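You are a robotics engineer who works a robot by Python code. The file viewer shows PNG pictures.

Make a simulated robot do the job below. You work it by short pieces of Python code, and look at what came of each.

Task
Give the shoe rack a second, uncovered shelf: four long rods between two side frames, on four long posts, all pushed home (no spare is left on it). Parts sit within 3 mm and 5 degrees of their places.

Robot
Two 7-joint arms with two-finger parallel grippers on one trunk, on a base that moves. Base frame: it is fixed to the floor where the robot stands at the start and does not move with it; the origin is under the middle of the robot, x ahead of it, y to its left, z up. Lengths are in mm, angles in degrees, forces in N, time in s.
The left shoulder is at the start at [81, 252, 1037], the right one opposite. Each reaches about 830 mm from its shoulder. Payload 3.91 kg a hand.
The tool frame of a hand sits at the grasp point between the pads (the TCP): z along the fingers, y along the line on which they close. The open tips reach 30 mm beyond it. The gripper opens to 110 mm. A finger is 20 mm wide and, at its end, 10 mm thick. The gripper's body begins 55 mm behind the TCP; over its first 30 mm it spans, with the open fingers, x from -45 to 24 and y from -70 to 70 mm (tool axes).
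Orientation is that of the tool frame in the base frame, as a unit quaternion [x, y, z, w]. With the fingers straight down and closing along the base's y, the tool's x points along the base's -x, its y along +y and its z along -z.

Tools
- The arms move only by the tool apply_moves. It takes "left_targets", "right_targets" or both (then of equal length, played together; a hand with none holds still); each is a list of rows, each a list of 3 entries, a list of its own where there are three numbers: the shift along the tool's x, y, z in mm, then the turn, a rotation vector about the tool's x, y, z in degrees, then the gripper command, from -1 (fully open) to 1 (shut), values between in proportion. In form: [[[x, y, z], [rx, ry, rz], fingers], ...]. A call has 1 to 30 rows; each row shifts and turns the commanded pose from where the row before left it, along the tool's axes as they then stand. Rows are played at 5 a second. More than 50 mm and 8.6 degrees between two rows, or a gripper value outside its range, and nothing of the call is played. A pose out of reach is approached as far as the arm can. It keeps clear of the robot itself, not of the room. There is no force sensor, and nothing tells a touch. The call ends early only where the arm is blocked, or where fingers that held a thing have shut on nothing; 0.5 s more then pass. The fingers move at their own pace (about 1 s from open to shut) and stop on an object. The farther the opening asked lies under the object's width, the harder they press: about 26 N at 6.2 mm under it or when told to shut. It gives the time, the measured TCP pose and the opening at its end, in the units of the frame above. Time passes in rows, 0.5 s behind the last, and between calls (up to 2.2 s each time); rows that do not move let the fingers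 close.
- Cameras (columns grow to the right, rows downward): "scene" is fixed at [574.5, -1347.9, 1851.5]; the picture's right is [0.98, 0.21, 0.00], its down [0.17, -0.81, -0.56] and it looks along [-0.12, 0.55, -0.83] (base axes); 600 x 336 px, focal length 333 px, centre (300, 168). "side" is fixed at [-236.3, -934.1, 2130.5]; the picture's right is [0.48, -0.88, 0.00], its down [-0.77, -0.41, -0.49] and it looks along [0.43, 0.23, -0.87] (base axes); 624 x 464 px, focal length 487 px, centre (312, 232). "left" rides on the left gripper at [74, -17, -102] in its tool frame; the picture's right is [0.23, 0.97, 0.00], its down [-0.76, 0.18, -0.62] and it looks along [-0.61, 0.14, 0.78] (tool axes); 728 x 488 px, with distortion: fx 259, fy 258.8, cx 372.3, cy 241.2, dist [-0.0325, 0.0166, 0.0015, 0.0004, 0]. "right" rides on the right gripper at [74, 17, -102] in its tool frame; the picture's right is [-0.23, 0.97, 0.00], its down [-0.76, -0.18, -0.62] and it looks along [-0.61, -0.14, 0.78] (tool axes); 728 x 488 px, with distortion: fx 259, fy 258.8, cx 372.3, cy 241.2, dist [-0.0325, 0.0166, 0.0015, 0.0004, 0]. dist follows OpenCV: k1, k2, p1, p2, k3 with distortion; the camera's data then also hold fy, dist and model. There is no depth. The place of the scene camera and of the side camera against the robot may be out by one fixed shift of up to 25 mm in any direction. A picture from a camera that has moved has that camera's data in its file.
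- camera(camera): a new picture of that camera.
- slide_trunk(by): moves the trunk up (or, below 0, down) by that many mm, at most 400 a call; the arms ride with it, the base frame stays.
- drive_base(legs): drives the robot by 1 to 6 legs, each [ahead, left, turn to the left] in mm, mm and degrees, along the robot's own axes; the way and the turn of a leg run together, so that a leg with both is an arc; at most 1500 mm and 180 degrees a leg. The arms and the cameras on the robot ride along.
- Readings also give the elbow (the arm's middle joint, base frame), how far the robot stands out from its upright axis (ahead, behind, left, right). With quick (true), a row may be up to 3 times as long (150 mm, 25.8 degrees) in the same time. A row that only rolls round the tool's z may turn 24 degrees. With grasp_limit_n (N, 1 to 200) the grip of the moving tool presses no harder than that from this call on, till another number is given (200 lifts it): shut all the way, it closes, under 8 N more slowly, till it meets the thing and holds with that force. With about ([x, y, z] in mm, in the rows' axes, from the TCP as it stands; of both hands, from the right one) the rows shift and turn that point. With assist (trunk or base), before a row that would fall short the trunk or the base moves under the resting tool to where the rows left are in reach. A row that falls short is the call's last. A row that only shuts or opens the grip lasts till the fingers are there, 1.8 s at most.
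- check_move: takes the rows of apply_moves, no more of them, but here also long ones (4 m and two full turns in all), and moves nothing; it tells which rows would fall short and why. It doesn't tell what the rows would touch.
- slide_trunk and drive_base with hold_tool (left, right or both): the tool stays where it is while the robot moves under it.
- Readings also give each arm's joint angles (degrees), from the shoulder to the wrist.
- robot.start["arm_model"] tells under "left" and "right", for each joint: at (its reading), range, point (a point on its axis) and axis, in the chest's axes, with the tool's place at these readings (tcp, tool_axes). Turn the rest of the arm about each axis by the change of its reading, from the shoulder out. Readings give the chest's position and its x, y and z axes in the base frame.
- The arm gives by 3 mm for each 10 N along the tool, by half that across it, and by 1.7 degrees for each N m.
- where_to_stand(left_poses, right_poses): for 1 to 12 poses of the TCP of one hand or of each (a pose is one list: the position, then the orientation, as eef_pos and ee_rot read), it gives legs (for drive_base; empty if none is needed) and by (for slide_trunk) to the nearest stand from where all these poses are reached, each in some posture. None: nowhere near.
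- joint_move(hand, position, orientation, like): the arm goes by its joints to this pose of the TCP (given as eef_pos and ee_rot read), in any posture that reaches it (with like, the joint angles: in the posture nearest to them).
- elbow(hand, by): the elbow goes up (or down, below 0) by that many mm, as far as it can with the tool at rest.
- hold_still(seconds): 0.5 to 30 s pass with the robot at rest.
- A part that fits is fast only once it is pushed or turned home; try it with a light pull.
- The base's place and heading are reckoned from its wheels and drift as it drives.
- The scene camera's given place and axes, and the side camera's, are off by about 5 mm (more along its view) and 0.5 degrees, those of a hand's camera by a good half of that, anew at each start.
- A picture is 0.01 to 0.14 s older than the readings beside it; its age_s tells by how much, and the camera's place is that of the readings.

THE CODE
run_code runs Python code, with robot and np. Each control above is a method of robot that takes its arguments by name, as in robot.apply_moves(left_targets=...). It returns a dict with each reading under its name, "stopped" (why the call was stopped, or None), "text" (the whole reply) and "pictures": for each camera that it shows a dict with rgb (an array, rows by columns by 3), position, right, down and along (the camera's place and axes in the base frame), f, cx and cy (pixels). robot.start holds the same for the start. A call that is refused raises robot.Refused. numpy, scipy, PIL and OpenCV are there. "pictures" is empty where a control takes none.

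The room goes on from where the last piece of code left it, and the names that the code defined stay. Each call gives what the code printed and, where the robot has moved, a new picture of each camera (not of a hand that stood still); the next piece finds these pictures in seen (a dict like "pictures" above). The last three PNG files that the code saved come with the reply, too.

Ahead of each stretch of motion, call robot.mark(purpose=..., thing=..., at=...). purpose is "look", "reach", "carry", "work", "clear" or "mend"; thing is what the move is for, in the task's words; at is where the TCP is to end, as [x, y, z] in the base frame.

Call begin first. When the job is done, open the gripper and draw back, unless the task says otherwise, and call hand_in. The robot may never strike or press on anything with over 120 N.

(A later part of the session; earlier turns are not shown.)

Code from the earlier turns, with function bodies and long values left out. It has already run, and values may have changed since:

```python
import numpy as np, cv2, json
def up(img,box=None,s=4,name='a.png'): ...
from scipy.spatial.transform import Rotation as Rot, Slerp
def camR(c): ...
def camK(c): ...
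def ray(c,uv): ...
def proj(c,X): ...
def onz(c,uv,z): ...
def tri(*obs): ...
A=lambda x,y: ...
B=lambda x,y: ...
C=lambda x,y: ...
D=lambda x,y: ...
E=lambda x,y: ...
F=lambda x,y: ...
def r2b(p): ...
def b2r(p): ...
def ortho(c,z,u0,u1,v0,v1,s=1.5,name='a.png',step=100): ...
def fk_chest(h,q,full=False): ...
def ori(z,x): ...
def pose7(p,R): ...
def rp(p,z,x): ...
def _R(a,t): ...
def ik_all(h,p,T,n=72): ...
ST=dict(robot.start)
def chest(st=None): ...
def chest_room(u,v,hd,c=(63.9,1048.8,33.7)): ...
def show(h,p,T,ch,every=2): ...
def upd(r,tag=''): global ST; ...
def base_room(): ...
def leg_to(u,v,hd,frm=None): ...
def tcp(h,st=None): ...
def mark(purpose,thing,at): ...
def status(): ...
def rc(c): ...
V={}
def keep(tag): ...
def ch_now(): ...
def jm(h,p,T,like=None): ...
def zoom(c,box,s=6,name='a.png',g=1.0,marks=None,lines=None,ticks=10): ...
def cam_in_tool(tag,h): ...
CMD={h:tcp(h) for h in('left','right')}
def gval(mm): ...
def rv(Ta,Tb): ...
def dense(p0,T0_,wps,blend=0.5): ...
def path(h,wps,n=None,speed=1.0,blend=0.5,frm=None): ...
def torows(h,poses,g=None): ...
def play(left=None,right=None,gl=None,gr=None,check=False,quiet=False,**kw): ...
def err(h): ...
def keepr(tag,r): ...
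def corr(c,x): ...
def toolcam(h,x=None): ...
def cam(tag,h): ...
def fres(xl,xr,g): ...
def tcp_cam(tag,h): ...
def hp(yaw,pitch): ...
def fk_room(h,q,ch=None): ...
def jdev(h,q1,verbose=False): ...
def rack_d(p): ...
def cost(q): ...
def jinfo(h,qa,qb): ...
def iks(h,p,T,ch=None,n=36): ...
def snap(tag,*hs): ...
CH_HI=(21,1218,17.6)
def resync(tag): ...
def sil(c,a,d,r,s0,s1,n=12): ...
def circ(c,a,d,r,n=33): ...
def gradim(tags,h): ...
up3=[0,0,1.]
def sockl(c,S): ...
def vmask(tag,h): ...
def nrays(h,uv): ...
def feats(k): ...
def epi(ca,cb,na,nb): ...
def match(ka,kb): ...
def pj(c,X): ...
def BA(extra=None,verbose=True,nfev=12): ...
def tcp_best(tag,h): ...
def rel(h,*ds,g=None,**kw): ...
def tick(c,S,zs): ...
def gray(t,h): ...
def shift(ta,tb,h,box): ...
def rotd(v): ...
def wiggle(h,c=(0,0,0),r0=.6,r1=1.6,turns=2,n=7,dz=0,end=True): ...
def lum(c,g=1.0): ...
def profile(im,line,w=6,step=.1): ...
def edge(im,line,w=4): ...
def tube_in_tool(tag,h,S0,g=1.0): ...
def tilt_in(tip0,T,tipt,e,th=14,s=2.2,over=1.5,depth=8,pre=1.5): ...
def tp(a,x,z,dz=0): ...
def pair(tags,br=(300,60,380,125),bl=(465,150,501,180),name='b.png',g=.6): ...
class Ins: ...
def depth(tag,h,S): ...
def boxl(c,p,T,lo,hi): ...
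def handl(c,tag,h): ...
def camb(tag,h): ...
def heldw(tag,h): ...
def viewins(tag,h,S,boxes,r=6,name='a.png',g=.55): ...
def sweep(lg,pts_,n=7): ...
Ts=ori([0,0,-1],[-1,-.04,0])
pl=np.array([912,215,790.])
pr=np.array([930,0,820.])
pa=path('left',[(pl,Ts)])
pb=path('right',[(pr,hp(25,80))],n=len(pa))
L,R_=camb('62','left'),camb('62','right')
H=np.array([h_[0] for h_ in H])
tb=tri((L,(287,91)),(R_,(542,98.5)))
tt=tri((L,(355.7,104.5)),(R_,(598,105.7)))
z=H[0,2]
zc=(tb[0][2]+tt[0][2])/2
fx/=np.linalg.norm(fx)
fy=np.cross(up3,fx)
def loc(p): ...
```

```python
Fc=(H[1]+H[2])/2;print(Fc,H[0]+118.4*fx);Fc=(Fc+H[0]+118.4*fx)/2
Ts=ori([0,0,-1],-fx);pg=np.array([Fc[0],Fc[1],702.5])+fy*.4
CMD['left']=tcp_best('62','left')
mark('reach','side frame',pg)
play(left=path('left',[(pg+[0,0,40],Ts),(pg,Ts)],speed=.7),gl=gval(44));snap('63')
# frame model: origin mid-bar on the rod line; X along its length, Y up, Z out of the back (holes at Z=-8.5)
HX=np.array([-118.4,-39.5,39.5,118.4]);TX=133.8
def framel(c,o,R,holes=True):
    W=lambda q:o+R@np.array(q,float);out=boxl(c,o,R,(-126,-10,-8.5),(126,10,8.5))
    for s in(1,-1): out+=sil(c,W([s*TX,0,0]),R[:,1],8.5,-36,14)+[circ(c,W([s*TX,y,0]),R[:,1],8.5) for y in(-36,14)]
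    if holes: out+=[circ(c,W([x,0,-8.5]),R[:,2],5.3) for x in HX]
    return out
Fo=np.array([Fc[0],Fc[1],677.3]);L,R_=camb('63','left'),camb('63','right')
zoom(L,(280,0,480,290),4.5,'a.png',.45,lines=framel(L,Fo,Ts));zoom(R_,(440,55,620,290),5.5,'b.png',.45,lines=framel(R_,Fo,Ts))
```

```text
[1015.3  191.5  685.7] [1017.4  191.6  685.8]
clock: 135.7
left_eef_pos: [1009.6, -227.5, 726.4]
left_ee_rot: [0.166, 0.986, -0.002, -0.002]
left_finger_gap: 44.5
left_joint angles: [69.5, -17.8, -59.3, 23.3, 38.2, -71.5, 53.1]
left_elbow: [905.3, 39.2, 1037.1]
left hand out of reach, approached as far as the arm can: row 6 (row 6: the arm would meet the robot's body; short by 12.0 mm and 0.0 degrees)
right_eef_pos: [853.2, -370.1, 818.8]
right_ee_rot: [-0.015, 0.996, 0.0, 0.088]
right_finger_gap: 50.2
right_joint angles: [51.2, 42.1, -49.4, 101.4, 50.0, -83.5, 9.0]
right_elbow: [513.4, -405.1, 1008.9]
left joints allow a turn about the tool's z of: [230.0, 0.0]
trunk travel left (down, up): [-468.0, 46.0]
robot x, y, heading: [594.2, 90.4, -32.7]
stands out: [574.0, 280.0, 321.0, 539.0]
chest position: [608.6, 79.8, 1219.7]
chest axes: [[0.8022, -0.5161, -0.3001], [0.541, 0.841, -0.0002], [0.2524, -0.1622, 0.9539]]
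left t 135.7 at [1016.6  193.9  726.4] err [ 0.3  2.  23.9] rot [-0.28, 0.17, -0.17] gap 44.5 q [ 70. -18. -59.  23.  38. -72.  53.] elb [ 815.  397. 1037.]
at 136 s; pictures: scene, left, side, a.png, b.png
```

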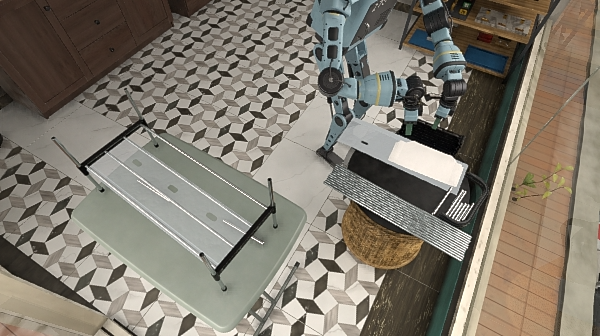

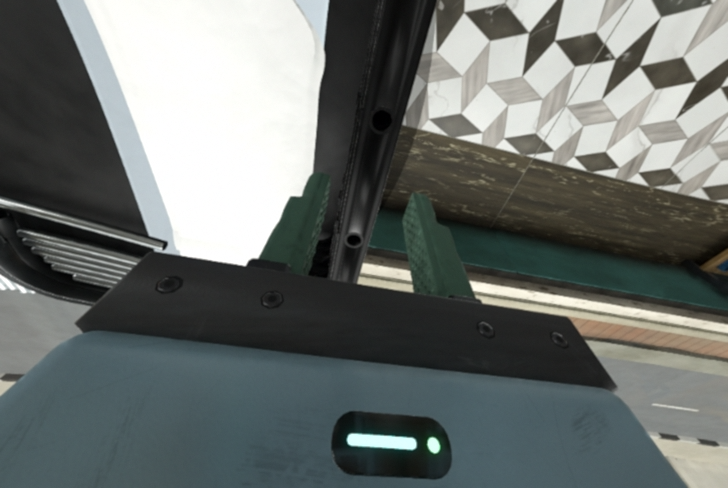

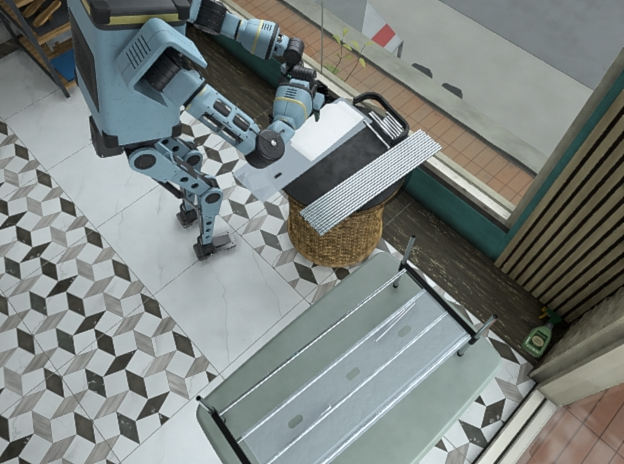

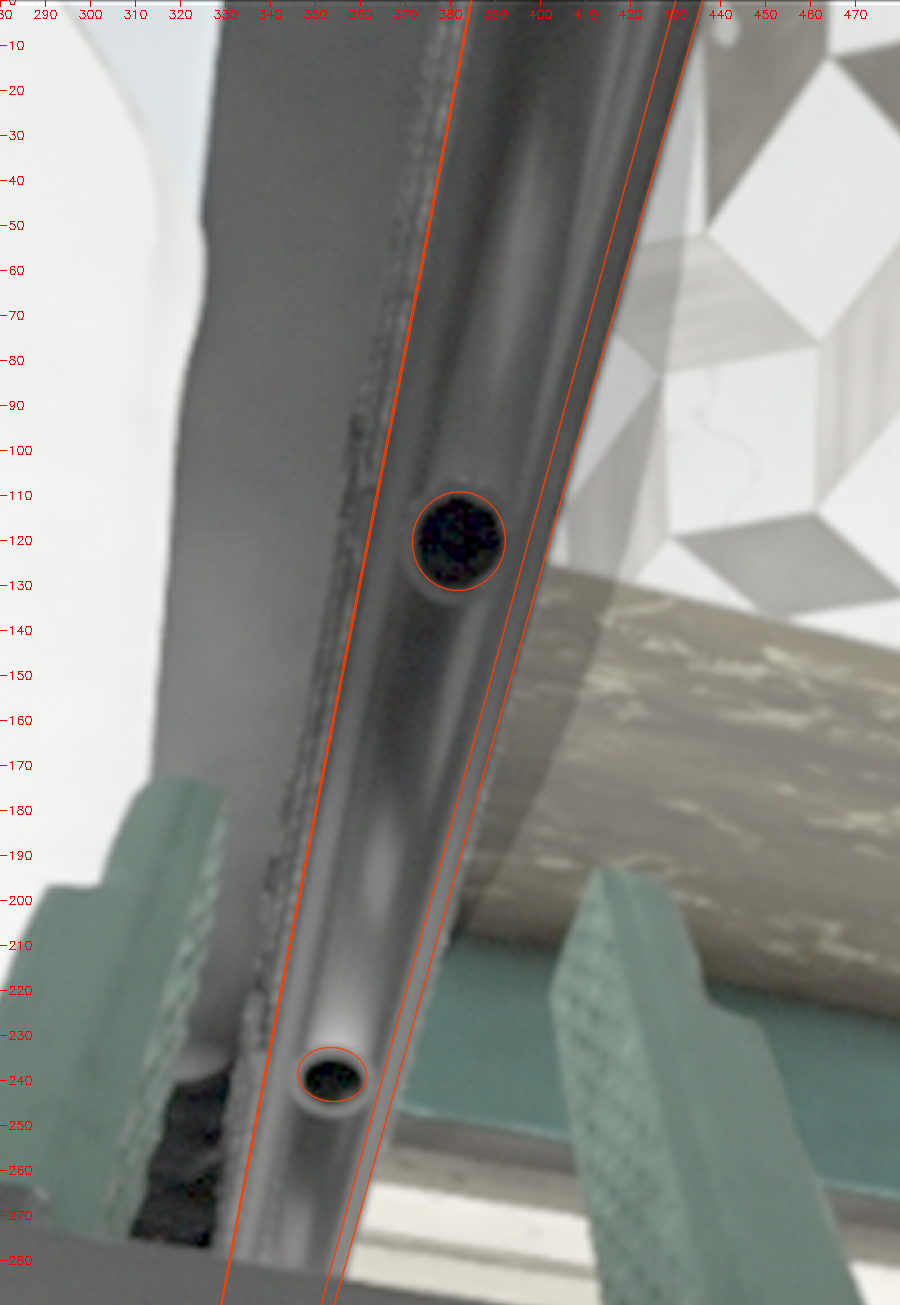

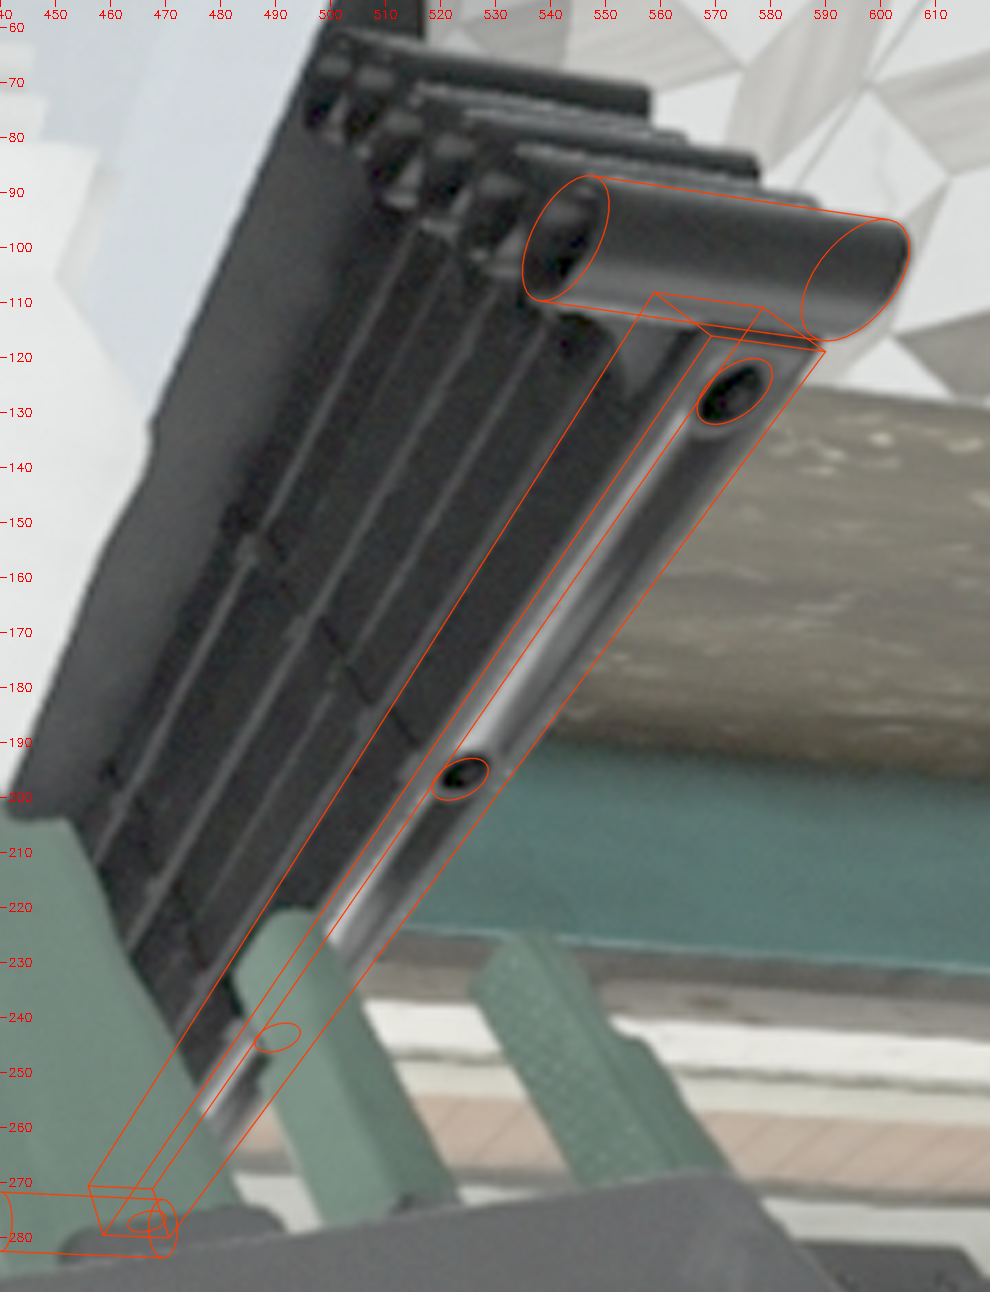

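```python
r=upd(robot.slide_trunk(by=-70,hold_tool='both'));snap('64');status()
for h in('left','right'): CMD[h]=tcp_best('64',h)
pa=path('left',[(pg,Ts)],n=3)
if 'every row' in play(left=pa,check=True):
    play(left=pa);snap('65')
    L,R_=camb('65','left'),camb('65','right')
    zoom(L,(280,0,480,290),4.5,'a.png',.45,lines=framel(L,Fo,Ts));zoom(R_,(440,170,560,290),7,'b.png',.45,lines=framel(R_,Fo,Ts))
```

```text
t 137.6 base [508.9 319.8  -9.2] trunk [-398.0, 116.0] out [574.0, 292.0, 312.0, 556.0]
left [1015.7  192.9  726.4] z [-0.001, -0.004, -1.0] x [-0.997, -0.078, 0.001] gap 44.5 q [ 76.  -5. -61.  60.  40. -92.  67.] elb [855. 461. 932.]
right [930.3  -0.5 821.6] z [0.162, 0.073, -0.984] x [-0.892, -0.416, -0.177] gap 50.2 q [ 62.  46. -44. 115.  55. -95.  15.] elb [ 651. -186.  944.]
every row is in reach
left t 138.4 at [1016.4  192.4  700.8] err [ 0.   0.5 -1.7] rot [0.06, -0.22, 0.3] gap 44.5 q [ 75.  -7. -62.  55.  38. -88.  66.] elb [853. 447. 926.]
at 138 s; pictures: scene, left, side, a.png, b.png
```

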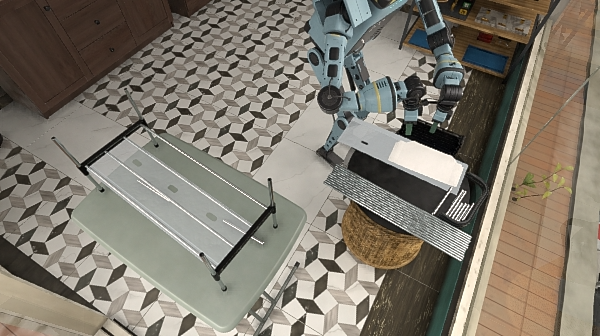

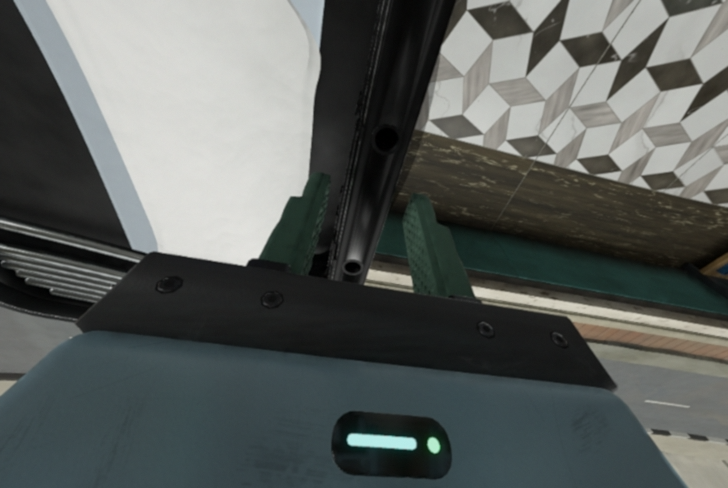

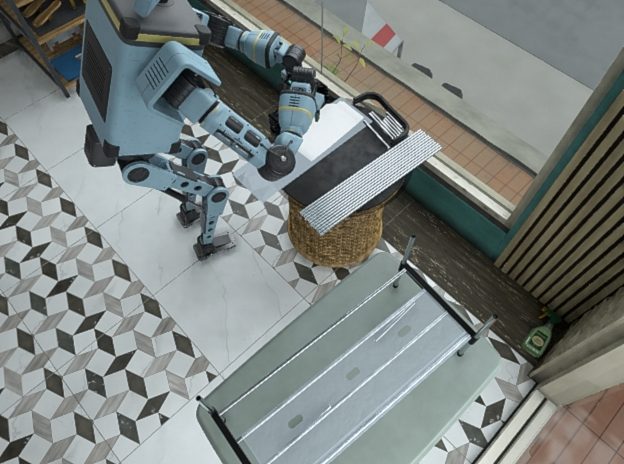

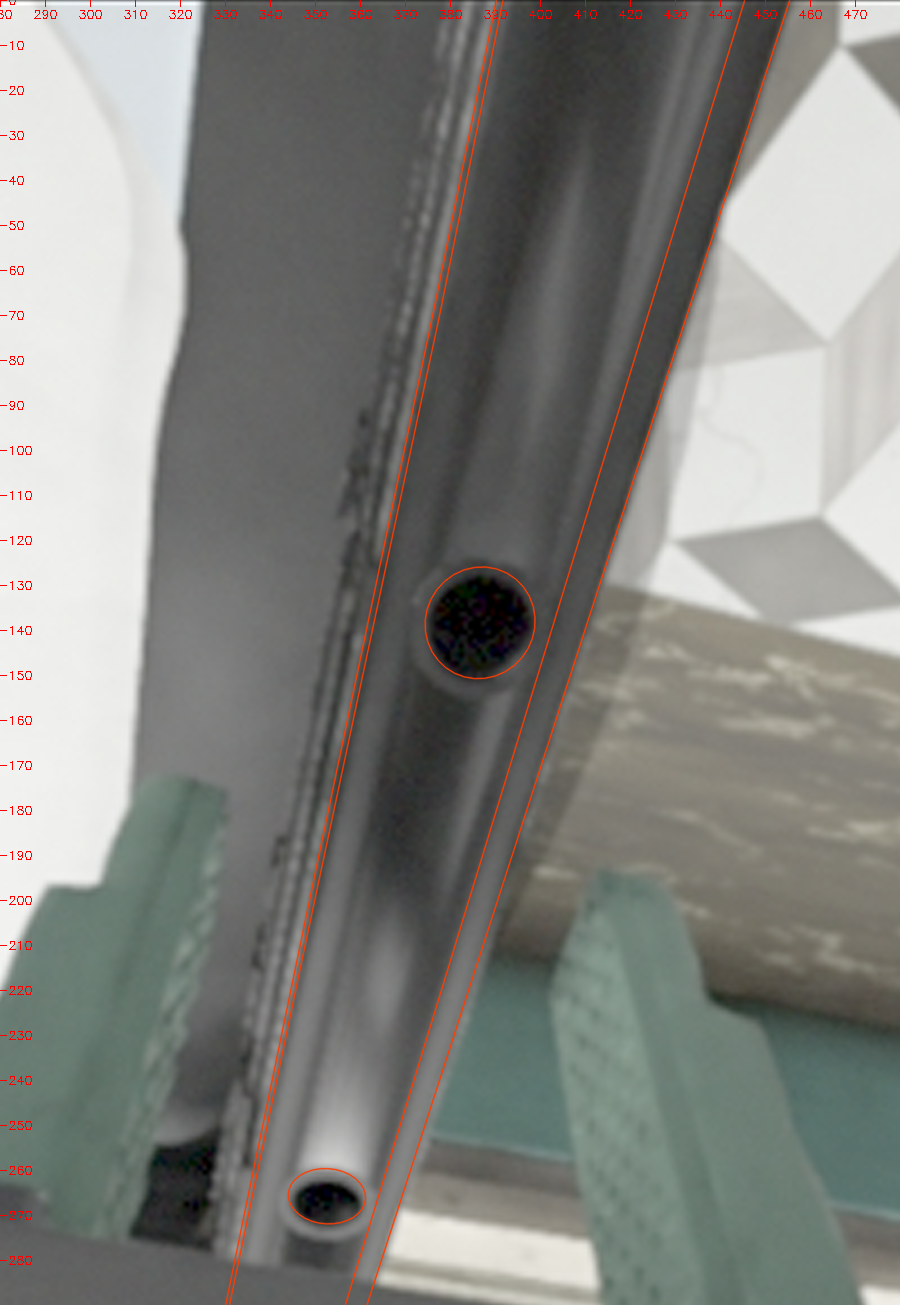

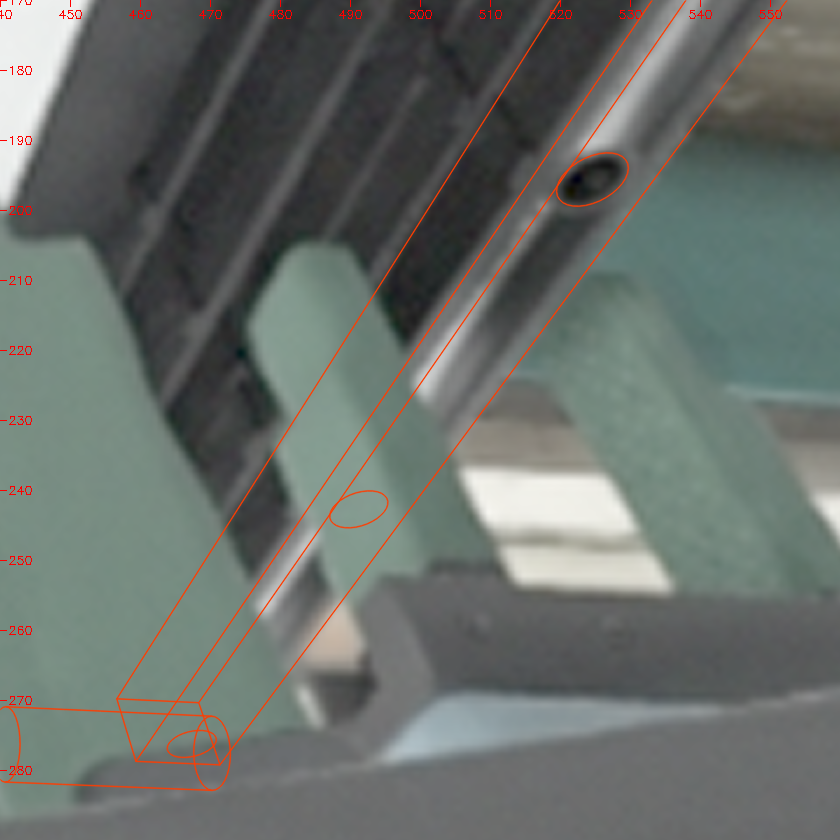

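```python
play(left=[(CMD['left'][0]+[0,0,.7],Ts)]*2,gl=[gval(34),1]);snap('66')
def fp(yaw,pitch):
    "hand pointing along yaw, pitched down, tool y up"
    y,p=np.radians([yaw,pitch]); z=np.array([np.cos(p)*np.cos(y),np.cos(p)*np.sin(y),-np.sin(p)]); return ori(z,np.cross(up3,z))
ch=chest_room(230,-230,-93,CH_HI)
show('left',[86,-775,1078],fp(177,0),ch);show('left',[70,-775,1115],fp(177,28),ch);show('right',[-200,-680,1130],fp(-10,30),ch)
ch=chest_room(560,-250,-93,CH_HI)
show('right',[660,-805,1078],fp(-3,0),ch);show('right',[675,-805,1115],fp(-3,28),ch)
```

```text
left t 139.6 at [1016.   192.1  701.4] err [-0.3  0.1 -1.8] rot [-0.06, -0.25, 0.3] gap 21.5 q [ 75.  -7. -62.  55.  38. -88.  66.] elb [850. 452. 925.]
left [86, -775, 1078] n 30
    0 [  58.  -16.  -10.   70.   78.  -76. -157.] elbow [ 372. -506.  987.]
    0 [  58.  -16.  -10.   70. -102.   76.   23.] elbow [ 372. -506.  987.]
    20 [  61.   -5.  -26.   70.   94.  -64. -156.] elbow [ 423. -528.  991.]
    20 [ 61.  -5. -26.  70. -86.  64.  24.] elbow [ 423. -528.  991.]
    40 [  67.    4.  -42.   70.  111.  -52. -159.] elbow [ 467. -552. 1014.]
    40 [ 67.   4. -42.  70. -69.  52.  21.] elbow [ 467. -552. 1014.]
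    60 [  76.   11.  -60.   70.  133.  -42. -167.] elbow [ 501. -576. 1051.]
    60 [ 76.  11. -60.  70. -47.  42.  13.] elbow [ 501. -576. 1051.]
    80 [ 87.  15. -79.  70. -18.  36.  -3.] elbow [ 518. -596. 1100.]
    100 [ 98.  15. -99.  70.  15.  35. -24.] elbow [ 518. -610. 1153.]
    120 [ 109.   11. -118.   70. -136.  -41.  139.] elbow [ 501. -617. 1205.]
    120 [ 109.   11. -118.   70.   44.   41.  -41.] elbow [ 501. -617. 1205.]
left [70, -775, 1115] n 31
    0 [  70.  -22.   -8.   71.   49.  -93. -141.] elbow [ 335. -536. 1048.]
    0 [  70.  -22.   -8.   71. -131.   93.   39.] elbow [ 335. -536. 1048.]
    20 [  73.  -12.  -24.   71.   65.  -83. -134.] elbow [ 386. -561. 1051.]
    20 [  73.  -12.  -24.   71. -115.   83.   46.] elbow [ 386. -561. 1051.]
    40 [  79.   -2.  -40.   71.   80.  -72. -130.] elbow [ 432. -583. 1073.]
    40 [  79.   -2.  -40.   71. -100.   72.   50.] elbow [ 432. -583. 1073.]
    60 [  87.    5.  -56.   71.   96.  -60. -130.] elbow [ 468. -602. 1111.]
    60 [ 87.   5. -56.  71. -84.  60.  50.] elbow [ 468. -602. 1111.]
    80 [  97.   10.  -74.   71.  114.  -48. -134.] elbow [ 491. -613. 1161.]
    80 [ 97.  10. -74.  71. -66.  48.  46.] elbow [ 491. -613. 1161.]
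    100 [ 109.   11.  -93.   71.  137.  -38. -144.] elbow [ 497. -617. 1216.]
    100 [109.  11. -93.  71. -43.  38.  36.] elbow [ 497. -617. 1216.]
    120 [ 120.    9. -112.   71.  -12.   33.   18.] elbow [ 485. -612. 1271.]
right [-200, -680, 1130] n 32
    20 [  56.   48.    5.   83.  108. -111.   32.] elbow [-280. -406. 1057.]
    20 [  56.   48.    5.   83.  -72.  111. -148.] elbow [-280. -406. 1057.]
    40 [ 57.  60. -11.  83. 121. -98.  26.] elbow [-317. -373. 1100.]
    40 [  57.   60.  -11.   83.  -59.   98. -154.] elbow [-317. -373. 1100.]
    60 [ 70.  72. -39.  83. 135. -87.  18.] elbow [-340. -351. 1158.]
    60 [  70.   72.  -39.   83.  -45.   87. -162.] elbow [-340. -351. 1158.]
    80 [115.  77. -98.  83. 151. -79.   7.] elbow [-347. -343. 1222.]
    80 [-65. 103.  82.  83. 151. -79.   7.] elbow [-347. -343. 1222.]
    120 [-18. 122.   7.  83.   7.  74. 159.] elbow [-309. -371. 1343.]
right [660, -805, 1078] n 30
    0 [ 58. -17. -10.  70.  77. -75.  23.] elbow [ 397. -509.  989.]
    0 [  58.  -17.  -10.   70. -103.   75. -157.] elbow [ 397. -509.  989.]
    20 [ 61.  -7. -27.  70.  93. -63.  24.] elbow [ 345. -526.  993.]
    20 [  61.   -7.  -27.   70.  -87.   63. -156.] elbow [ 345. -526.  993.]
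    40 [ 68.   2. -43.  70. 111. -51.  21.] elbow [ 299. -546. 1014.]
    40 [  68.    2.  -43.   70.  -69.   51. -159.] elbow [ 299. -546. 1014.]
    60 [ 76.   9. -61.  70. 133. -41.  13.] elbow [ 264. -567. 1051.]
    60 [  76.    9.  -61.   70.  -47.   41. -167.] elbow [ 264. -567. 1051.]
    80 [ 87.  13. -79.  70. 162. -35.  -3.] elbow [ 245. -585. 1099.]
    100 [ 98.  13. -99.  70.  15.  34. 156.] elbow [ 243. -600. 1152.]
    120 [ 109.   10. -118.   70. -135.  -40.  -41.] elbow [ 260. -608. 1203.]
    120 [ 109.   10. -118.   70.   45.   40.  139.] elbow [ 260. -608. 1203.]
right [675, -805, 1115] n 29
    20 [ 73. -13. -24.  71.  63. -83.  46.] elbow [ 379. -561. 1052.]
    20 [  73.  -13.  -24.   71. -117.   83. -134.] elbow [ 379. -561. 1052.]
    40 [ 79.  -4. -40.  71.  79. -71.  50.] elbow [ 331. -580. 1073.]
    40 [  79.   -4.  -40.   71. -101.   71. -130.] elbow [ 331. -580. 1073.]
    60 [ 87.   4. -57.  71.  94. -59.  51.] elbow [ 293. -595. 1111.]
    60 [  87.    4.  -57.   71.  -86.   59. -129.] elbow [ 293. -595. 1111.]
    80 [ 97.   8. -74.  71. 112. -48.  48.] elbow [ 269. -605. 1160.]
    80 [  97.    8.  -74.   71.  -68.   48. -132.] elbow [ 269. -605. 1160.]
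    100 [108.  10. -93.  71. 136. -38.  38.] elbow [ 263. -608. 1215.]
    100 [ 108.   10.  -93.   71.  -44.   38. -142.] elbow [ 263. -608. 1215.]
    120 [ 119.    7. -111.   71.  -13.   32. -161.] elbow [ 275. -605. 1269.]
at 140 s; pictures: scene, left, side
```

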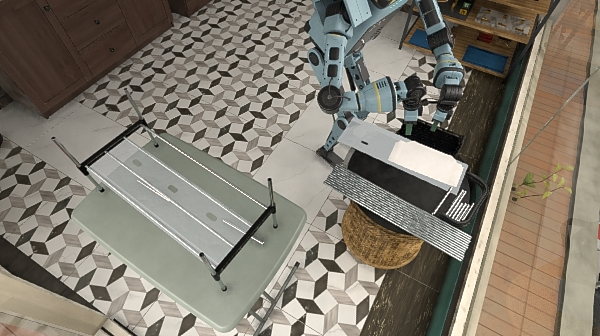

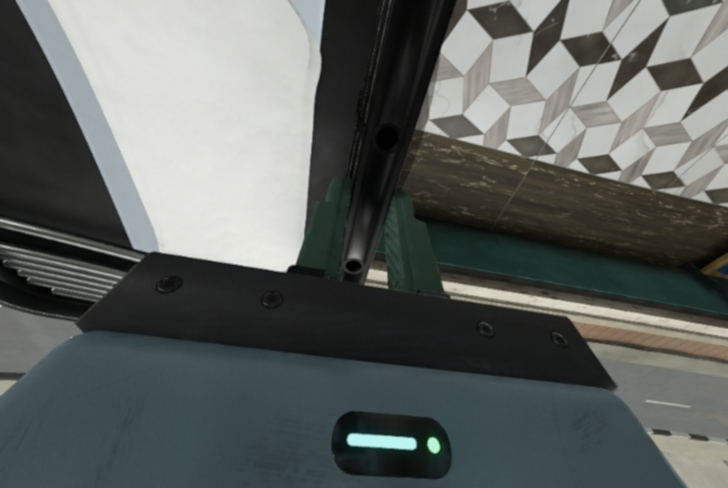

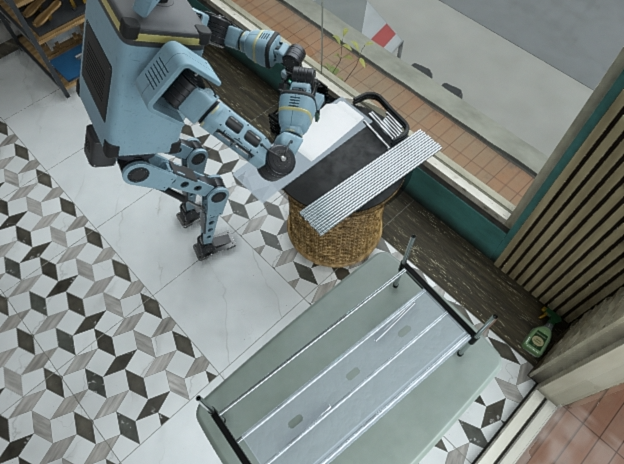

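```python
p,T=tcp_best('66','left');FH={'left':(T.T@(Fo+fx*.5-p),T.T@Ts)};print(FH['left'][0],np.degrees(Rot.from_matrix(FH['left'][1]).as_rotvec()))
p,T=CMD['left'];u0,v0,h0=base_room()
def rob(a,l,z): 
    u0,v0,h0=base_room();return np.array([u0,v0,0])+_R(2,np.radians(h0))@np.array([a,l,z],float)
pc=rob(520,230,1100);mark('carry','side frame',pc)
pa=path('left',[(p+[0,0,30],T)],n=3);pa+=path('left',[(p+[0,30,110],T),(pc,fp(h0-40,30))],frm=pa[-1])
pr=np.array([975,190,745.]);pb=[CMD['right']]*(len(pa)-10)+path('right',[(pr,Ts)],n=10)
if 'every row' in play(left=pa,right=pb,check=True):
    play(left=pa,right=pb,gr=gval(44));snap('67')
    R_=camb('67','right');Fo2=Fo+[2,0,-17.6];zoom(R_,(260,0,460,295),4.5,'a.png',.45,lines=framel(R_,Fo2,Ts))
```

```text
[-0.7 -0.5 24.4] [-0.1  0.2  0.3]
every row is in reach
left t 145.1 at [1055.8  465.5 1097.8] err [-3.2  1.7 -2.2] rot [-0.07, 0.15, 0.01] gap 20.9 q [107.  73. -67. 126.  78. -44. -71.] elb [ 783.  843. 1125.]
right t 145.1 at [974.9 192.8 742.5] err [-0.1  2.8 -2.5] rot [0.08, 0.14, 0.06] gap 44.3 q [  67.   11.  -56.   87.   39. -102.   41.] elb [747. -15. 892.]
at 145 s; pictures: scene, right, left, side, a.png
```

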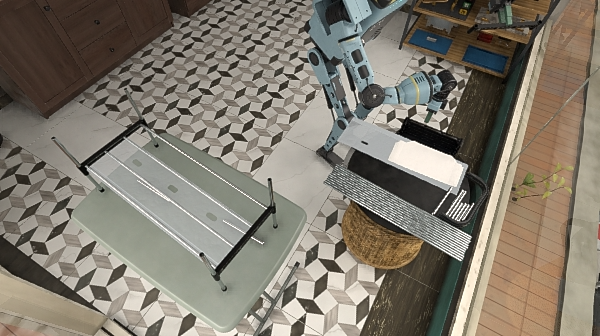

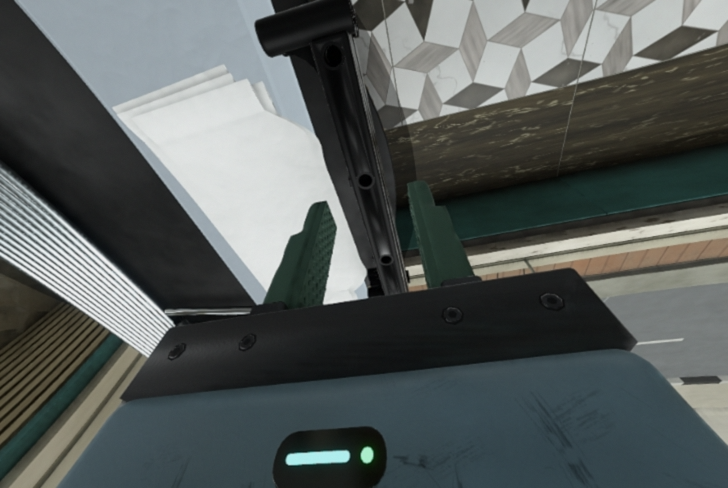

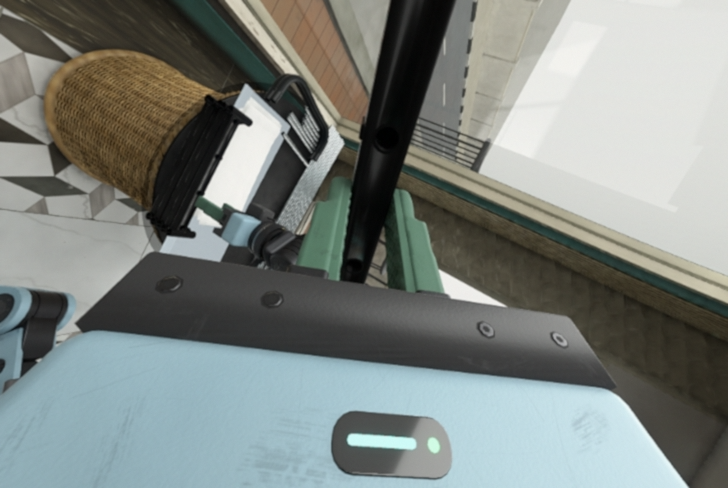

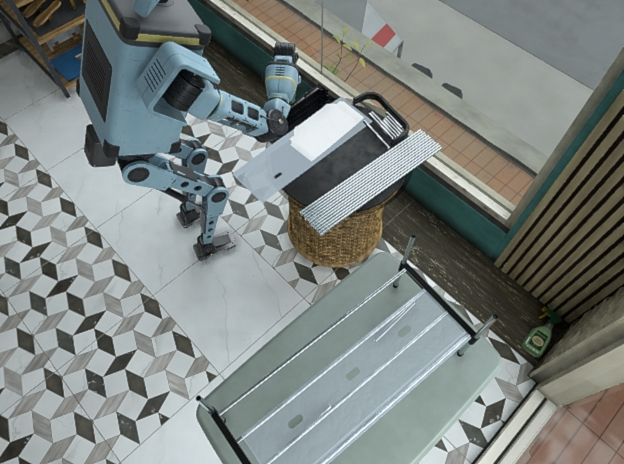

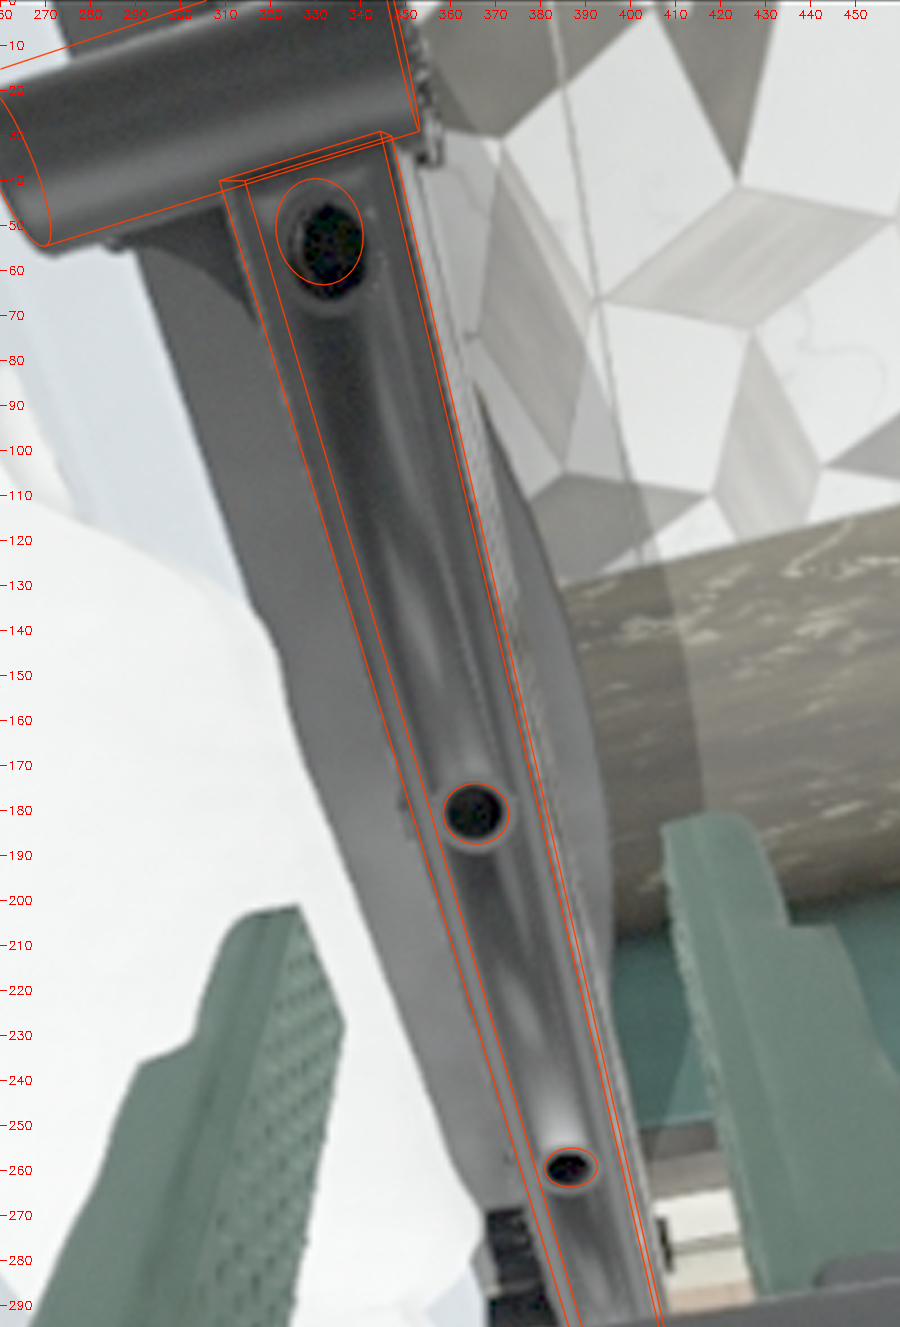

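```python
Hh=np.array([onz(R_,uv,668.2) for uv in((332.5,55.5),(365.3,180.5),(386.2,259.3))]);print(Hh,np.linalg.norm(np.diff(Hh,axis=0),axis=1))
HX=np.array([-117,-39,39,117.]);TX=133.
f2=Hh[2]-Hh[0];f2/=np.linalg.norm(f2);Ts2=ori([0,0,-1],-f2);Fo2=(Hh[1]+Hh[2])/2;Fo2[2]=659.7
CMD['right']=tcp_best('67','right');pg=Fo2+[0,0,25]
mark('reach','side frame',pg)
pa=path('right',[(pg+[0,0,30],Ts2),(pg,Ts2)],speed=.6)
if 'every row' in play(right=pa,check=True):
    play(right=pa);snap('68');p,T=tcp_best('68','right');print(p-pg)
    if np.abs(p-pg).max()<2.2:
        play(right=[CMD['right']]*2,gr=[gval(34),1]);snap('69');R_=camb('69','right');zoom(R_,(260,0,460,295),4.5,'a.png',.45,lines=framel(R_,Fo2,Ts2))
```

```text
[[ 902.1  182.5  668.2]
 [ 978.6  188.1  668.2]
 [1057.4  194.   668.2]] [76.7 79. ]
every row is in reach
right t 146.6 at [1018.2  188.1  686.1] err [ 0.3 -2.9  1.4] rot [0.17, 0.28, -0.08] gap 44.3 q [ 69.   5. -56.  67.  37. -90.  33.] elb [766.  16. 900.]
[ 0.5 -2.3  1.5]
at 147 s; pictures: scene, right, side
```

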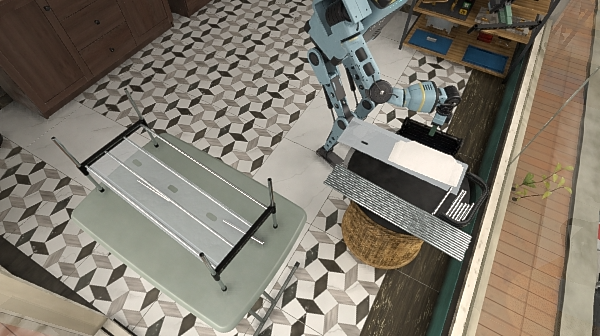

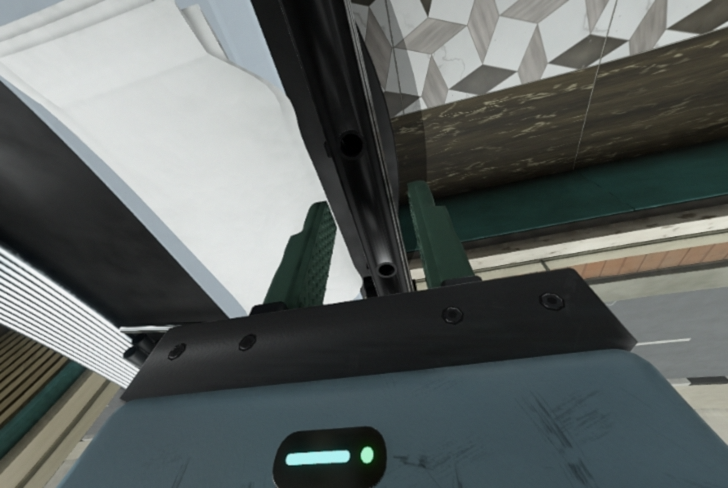

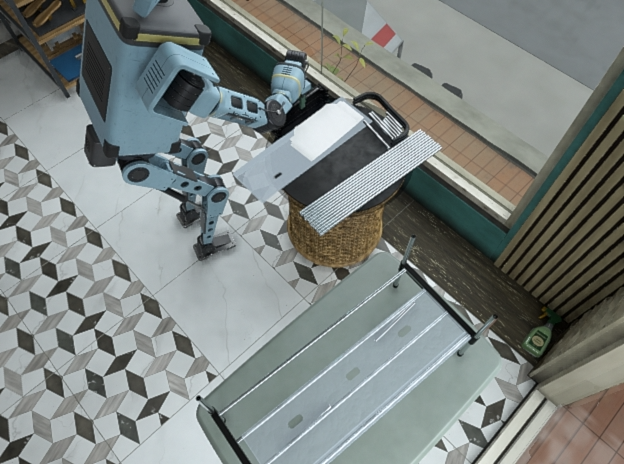

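```python
CMD['right']=(CMD['right'][0]+[0.2,-2.4,1.7],CMD['right'][1])
play(right=[(pg,Ts2)]*3,gr=[gval(44),gval(34),1]);snap('69')
R_=camb('69','right');zoom(R_,(260,0,460,295),4.5,'a.png',.45,lines=framel(R_,Fo2,Ts2))
assert 18<ST['right_finger_gap']<24
p,T=tcp_best('69','right');FH['right']=(T.T@(Fo2-p),T.T@Ts2);print(FH['right'][0],np.degrees(Rot.from_matrix(FH['right'][1]).as_rotvec()))
p,T=CMD['right'];pc=rob(420,-400,1090);mark('carry','side frame',pc)
pa=path('right',[(p+[0,0,30],T)],n=3);pa+=path('right',[(p+[0,-30,110],T),(pc,fp(h0+45,10))],frm=pa[-1])
if 'every row' in play(right=pa,check=True):
    play(right=pa);snap('70');status()
```

```text
right t 147.6 at [1019.   192.1  685. ] err [1.1 1.  0.3] rot [0.11, 0.03, 0.03] gap 21.3 q [ 69.   5. -56.  66.  37. -90.  33.] elb [765.  18. 899.]
[ 0.4 -0.5 25.3] [ 0.2 -0.1  0.1]
every row is in reach
right t 151.7 at [ 857.7 -143.1 1089.5] err [-1.8 -0.9 -0.5] rot [0.22, 0.24, -0.17] gap 21.2 q [ 30.  38.  43. 123. 102. -80.  61.] elb [ 529. -163.  886.]
t 151.7 base [508.9 319.8  -9.2] trunk [-398.0, 116.0] out [551.0, 291.0, 634.0, 599.0]
left [1056.   465.9 1096. ] z [0.567, -0.654, -0.501] x [0.755, 0.656, -0.002] gap 20.9 q [107.  73. -67. 126.  78. -44. -71.] elb [ 788.  843. 1125.]
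right [ 857.7 -143.1 1089.5] z [0.8, 0.574, -0.175] x [-0.583, 0.813, 0.006] gap 21.2 q [ 30.  38.  43. 123. 102. -80.  61.] elb [ 529. -163.  886.]
at 152 s; pictures: scene, right, side, a.png
```

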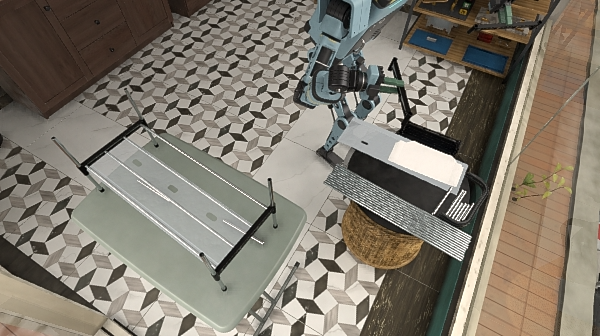

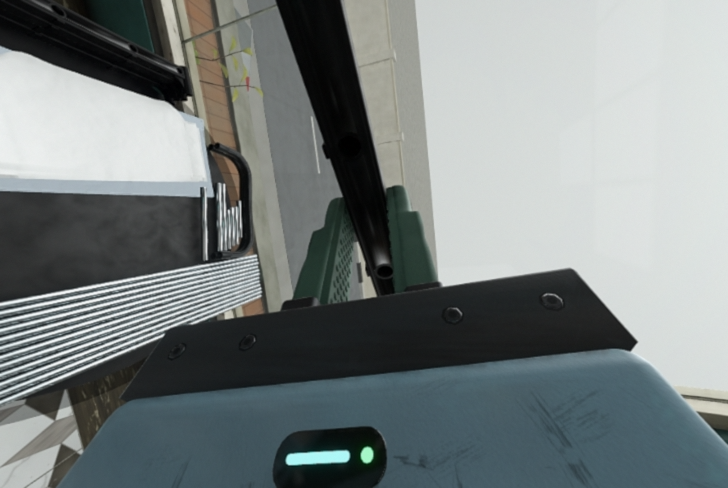

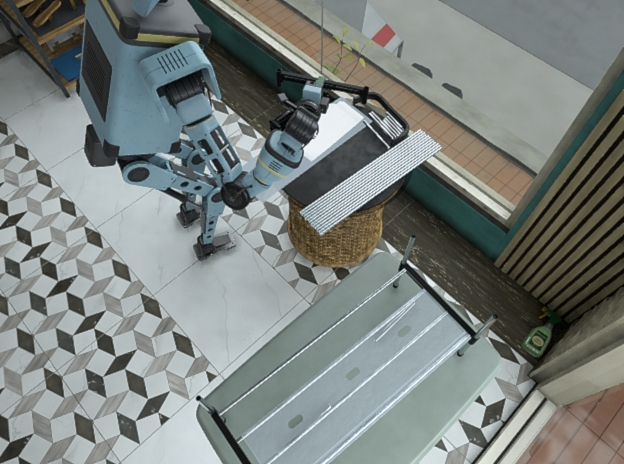

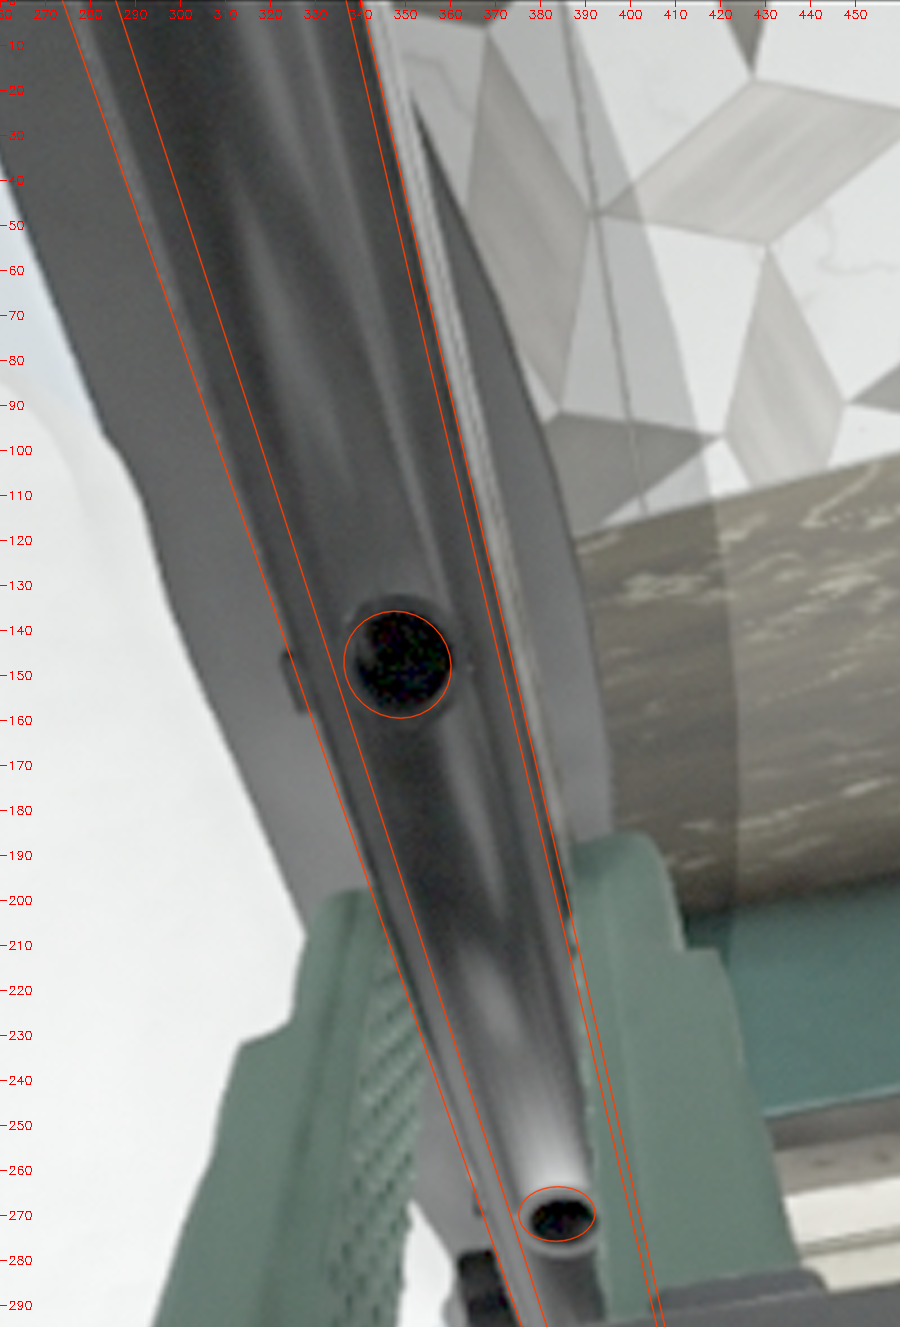

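```python
mark('carry','side frames',[433,-762,1166])
r=upd(robot.slide_trunk(by=70))
mid=(330,190,-88);l1=leg_to(*mid);l2=leg_to(235,-225,-93,frm=mid);print(l1,l2)
r=upd(robot.drive_base(legs=[l1,l2]));snap('71');status()
for h in('left','right'): CMD[h]=tcp_best('71',h)
```

```text
[-22.637787802583045, -238.3850368470697, -78.8] [415.9451898707649, -91.40387104364486, -5.0]
t 159.5 base [ 199.  -213.6  -98. ] trunk [-469.0, 45.0] out [552.0, 280.0, 620.0, 605.0]
left [ 356.6 -758.6 1167.3] z [-0.64, -0.586, -0.497] x [0.676, -0.737, -0.0] gap 20.9 q [ 76.  64. -44. 121.  75. -53. -76.] elb [ 708. -480. 1149.]
right [-252.9 -574.  1158.9] z [0.595, -0.784, -0.177] x [0.797, 0.604, 0.001] gap 21.2 q [ 17.  44.  36. 120. 104. -70.  56.] elb [-304. -203.  992.]
at 160 s; pictures: scene, right, left, side
```

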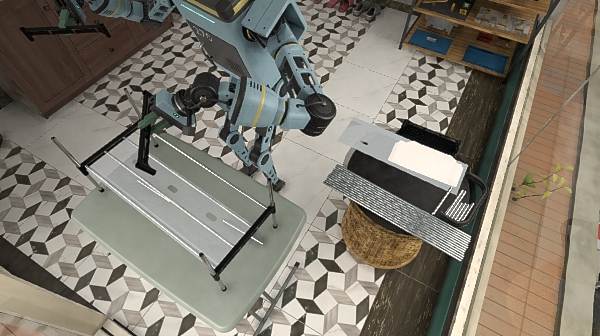

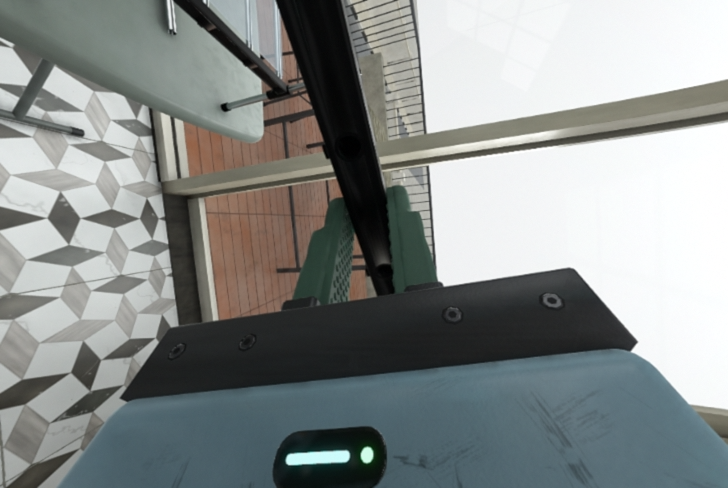

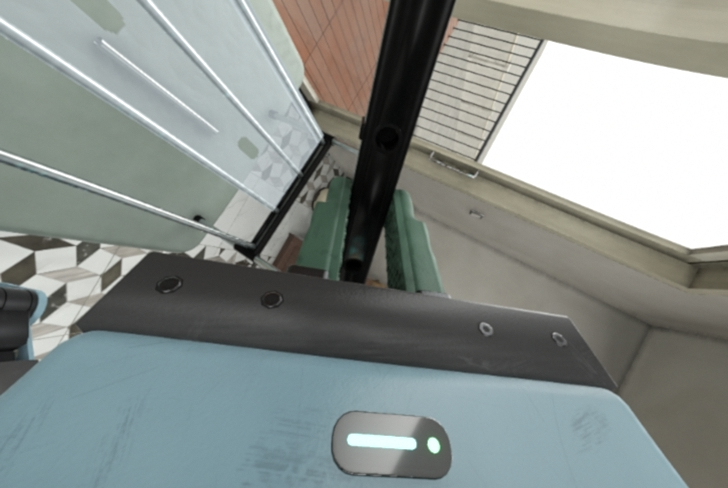

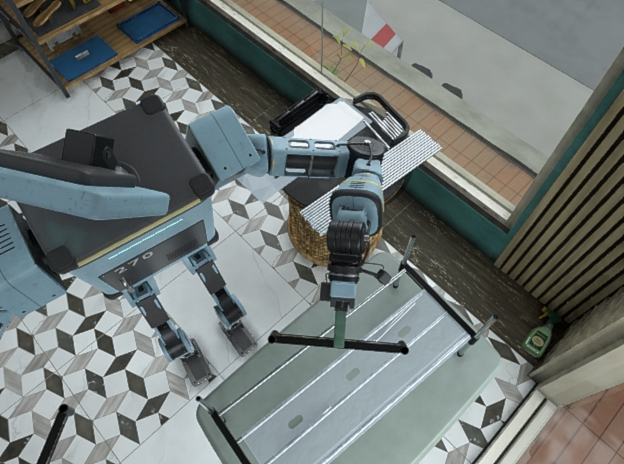

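```python
L=camb('71','left');a=onz(L,(331,140),918.5);b=onz(L,(254,255),918.5);print(a,b,np.linalg.norm(b-a))
ay=(b-a)/np.linalg.norm(b-a);ax=np.cross(ay,up3);yawR=np.degrees(np.arctan2(ax[1],ax[0]));print(yawR);Wm=(a+b)/2
pl=Wm+ax*75;pl[2]=1135;pr=Wm-ax*215+ay*55;pr[2]=1105
pa=path('left',[(pl,fp(180+yawR,28))]);pb=path('right',[(pr,hp(yawR-5,30))]);pa=path('left',[(pl,fp(180+yawR,28))],n=max(len(pa),len(pb)))
mark('carry','side frame',pl)
if 'every row' in play(left=pa,right=pb,check=True):
    play(left=pa,right=pb);snap('72')
```

```text
[  52.6 -905.2  918.5] [  74.  -649.5  918.5] 256.63917931136166
-4.765282469000504
every row is in reach
left t 163.2 at [ 137.8 -782.3 1134.2] err [-0.3  1.2 -0.8] rot [-0.11, 0.12, 0.15] gap 20.9 q [  85.   23.  -50.   80.  103.  -66. -133.] elb [ 510. -597. 1113.]
right t 163.2 at [-146.6 -704.3 1105. ] err [-0.2  0.4  0. ] rot [0.02, 0.12, -0.26] gap 21.2 q [  65.   36.  -12.   81.  101. -101.  -58.] elb [-275. -407. 1049.]
at 163 s; pictures: scene, right, left, side
```

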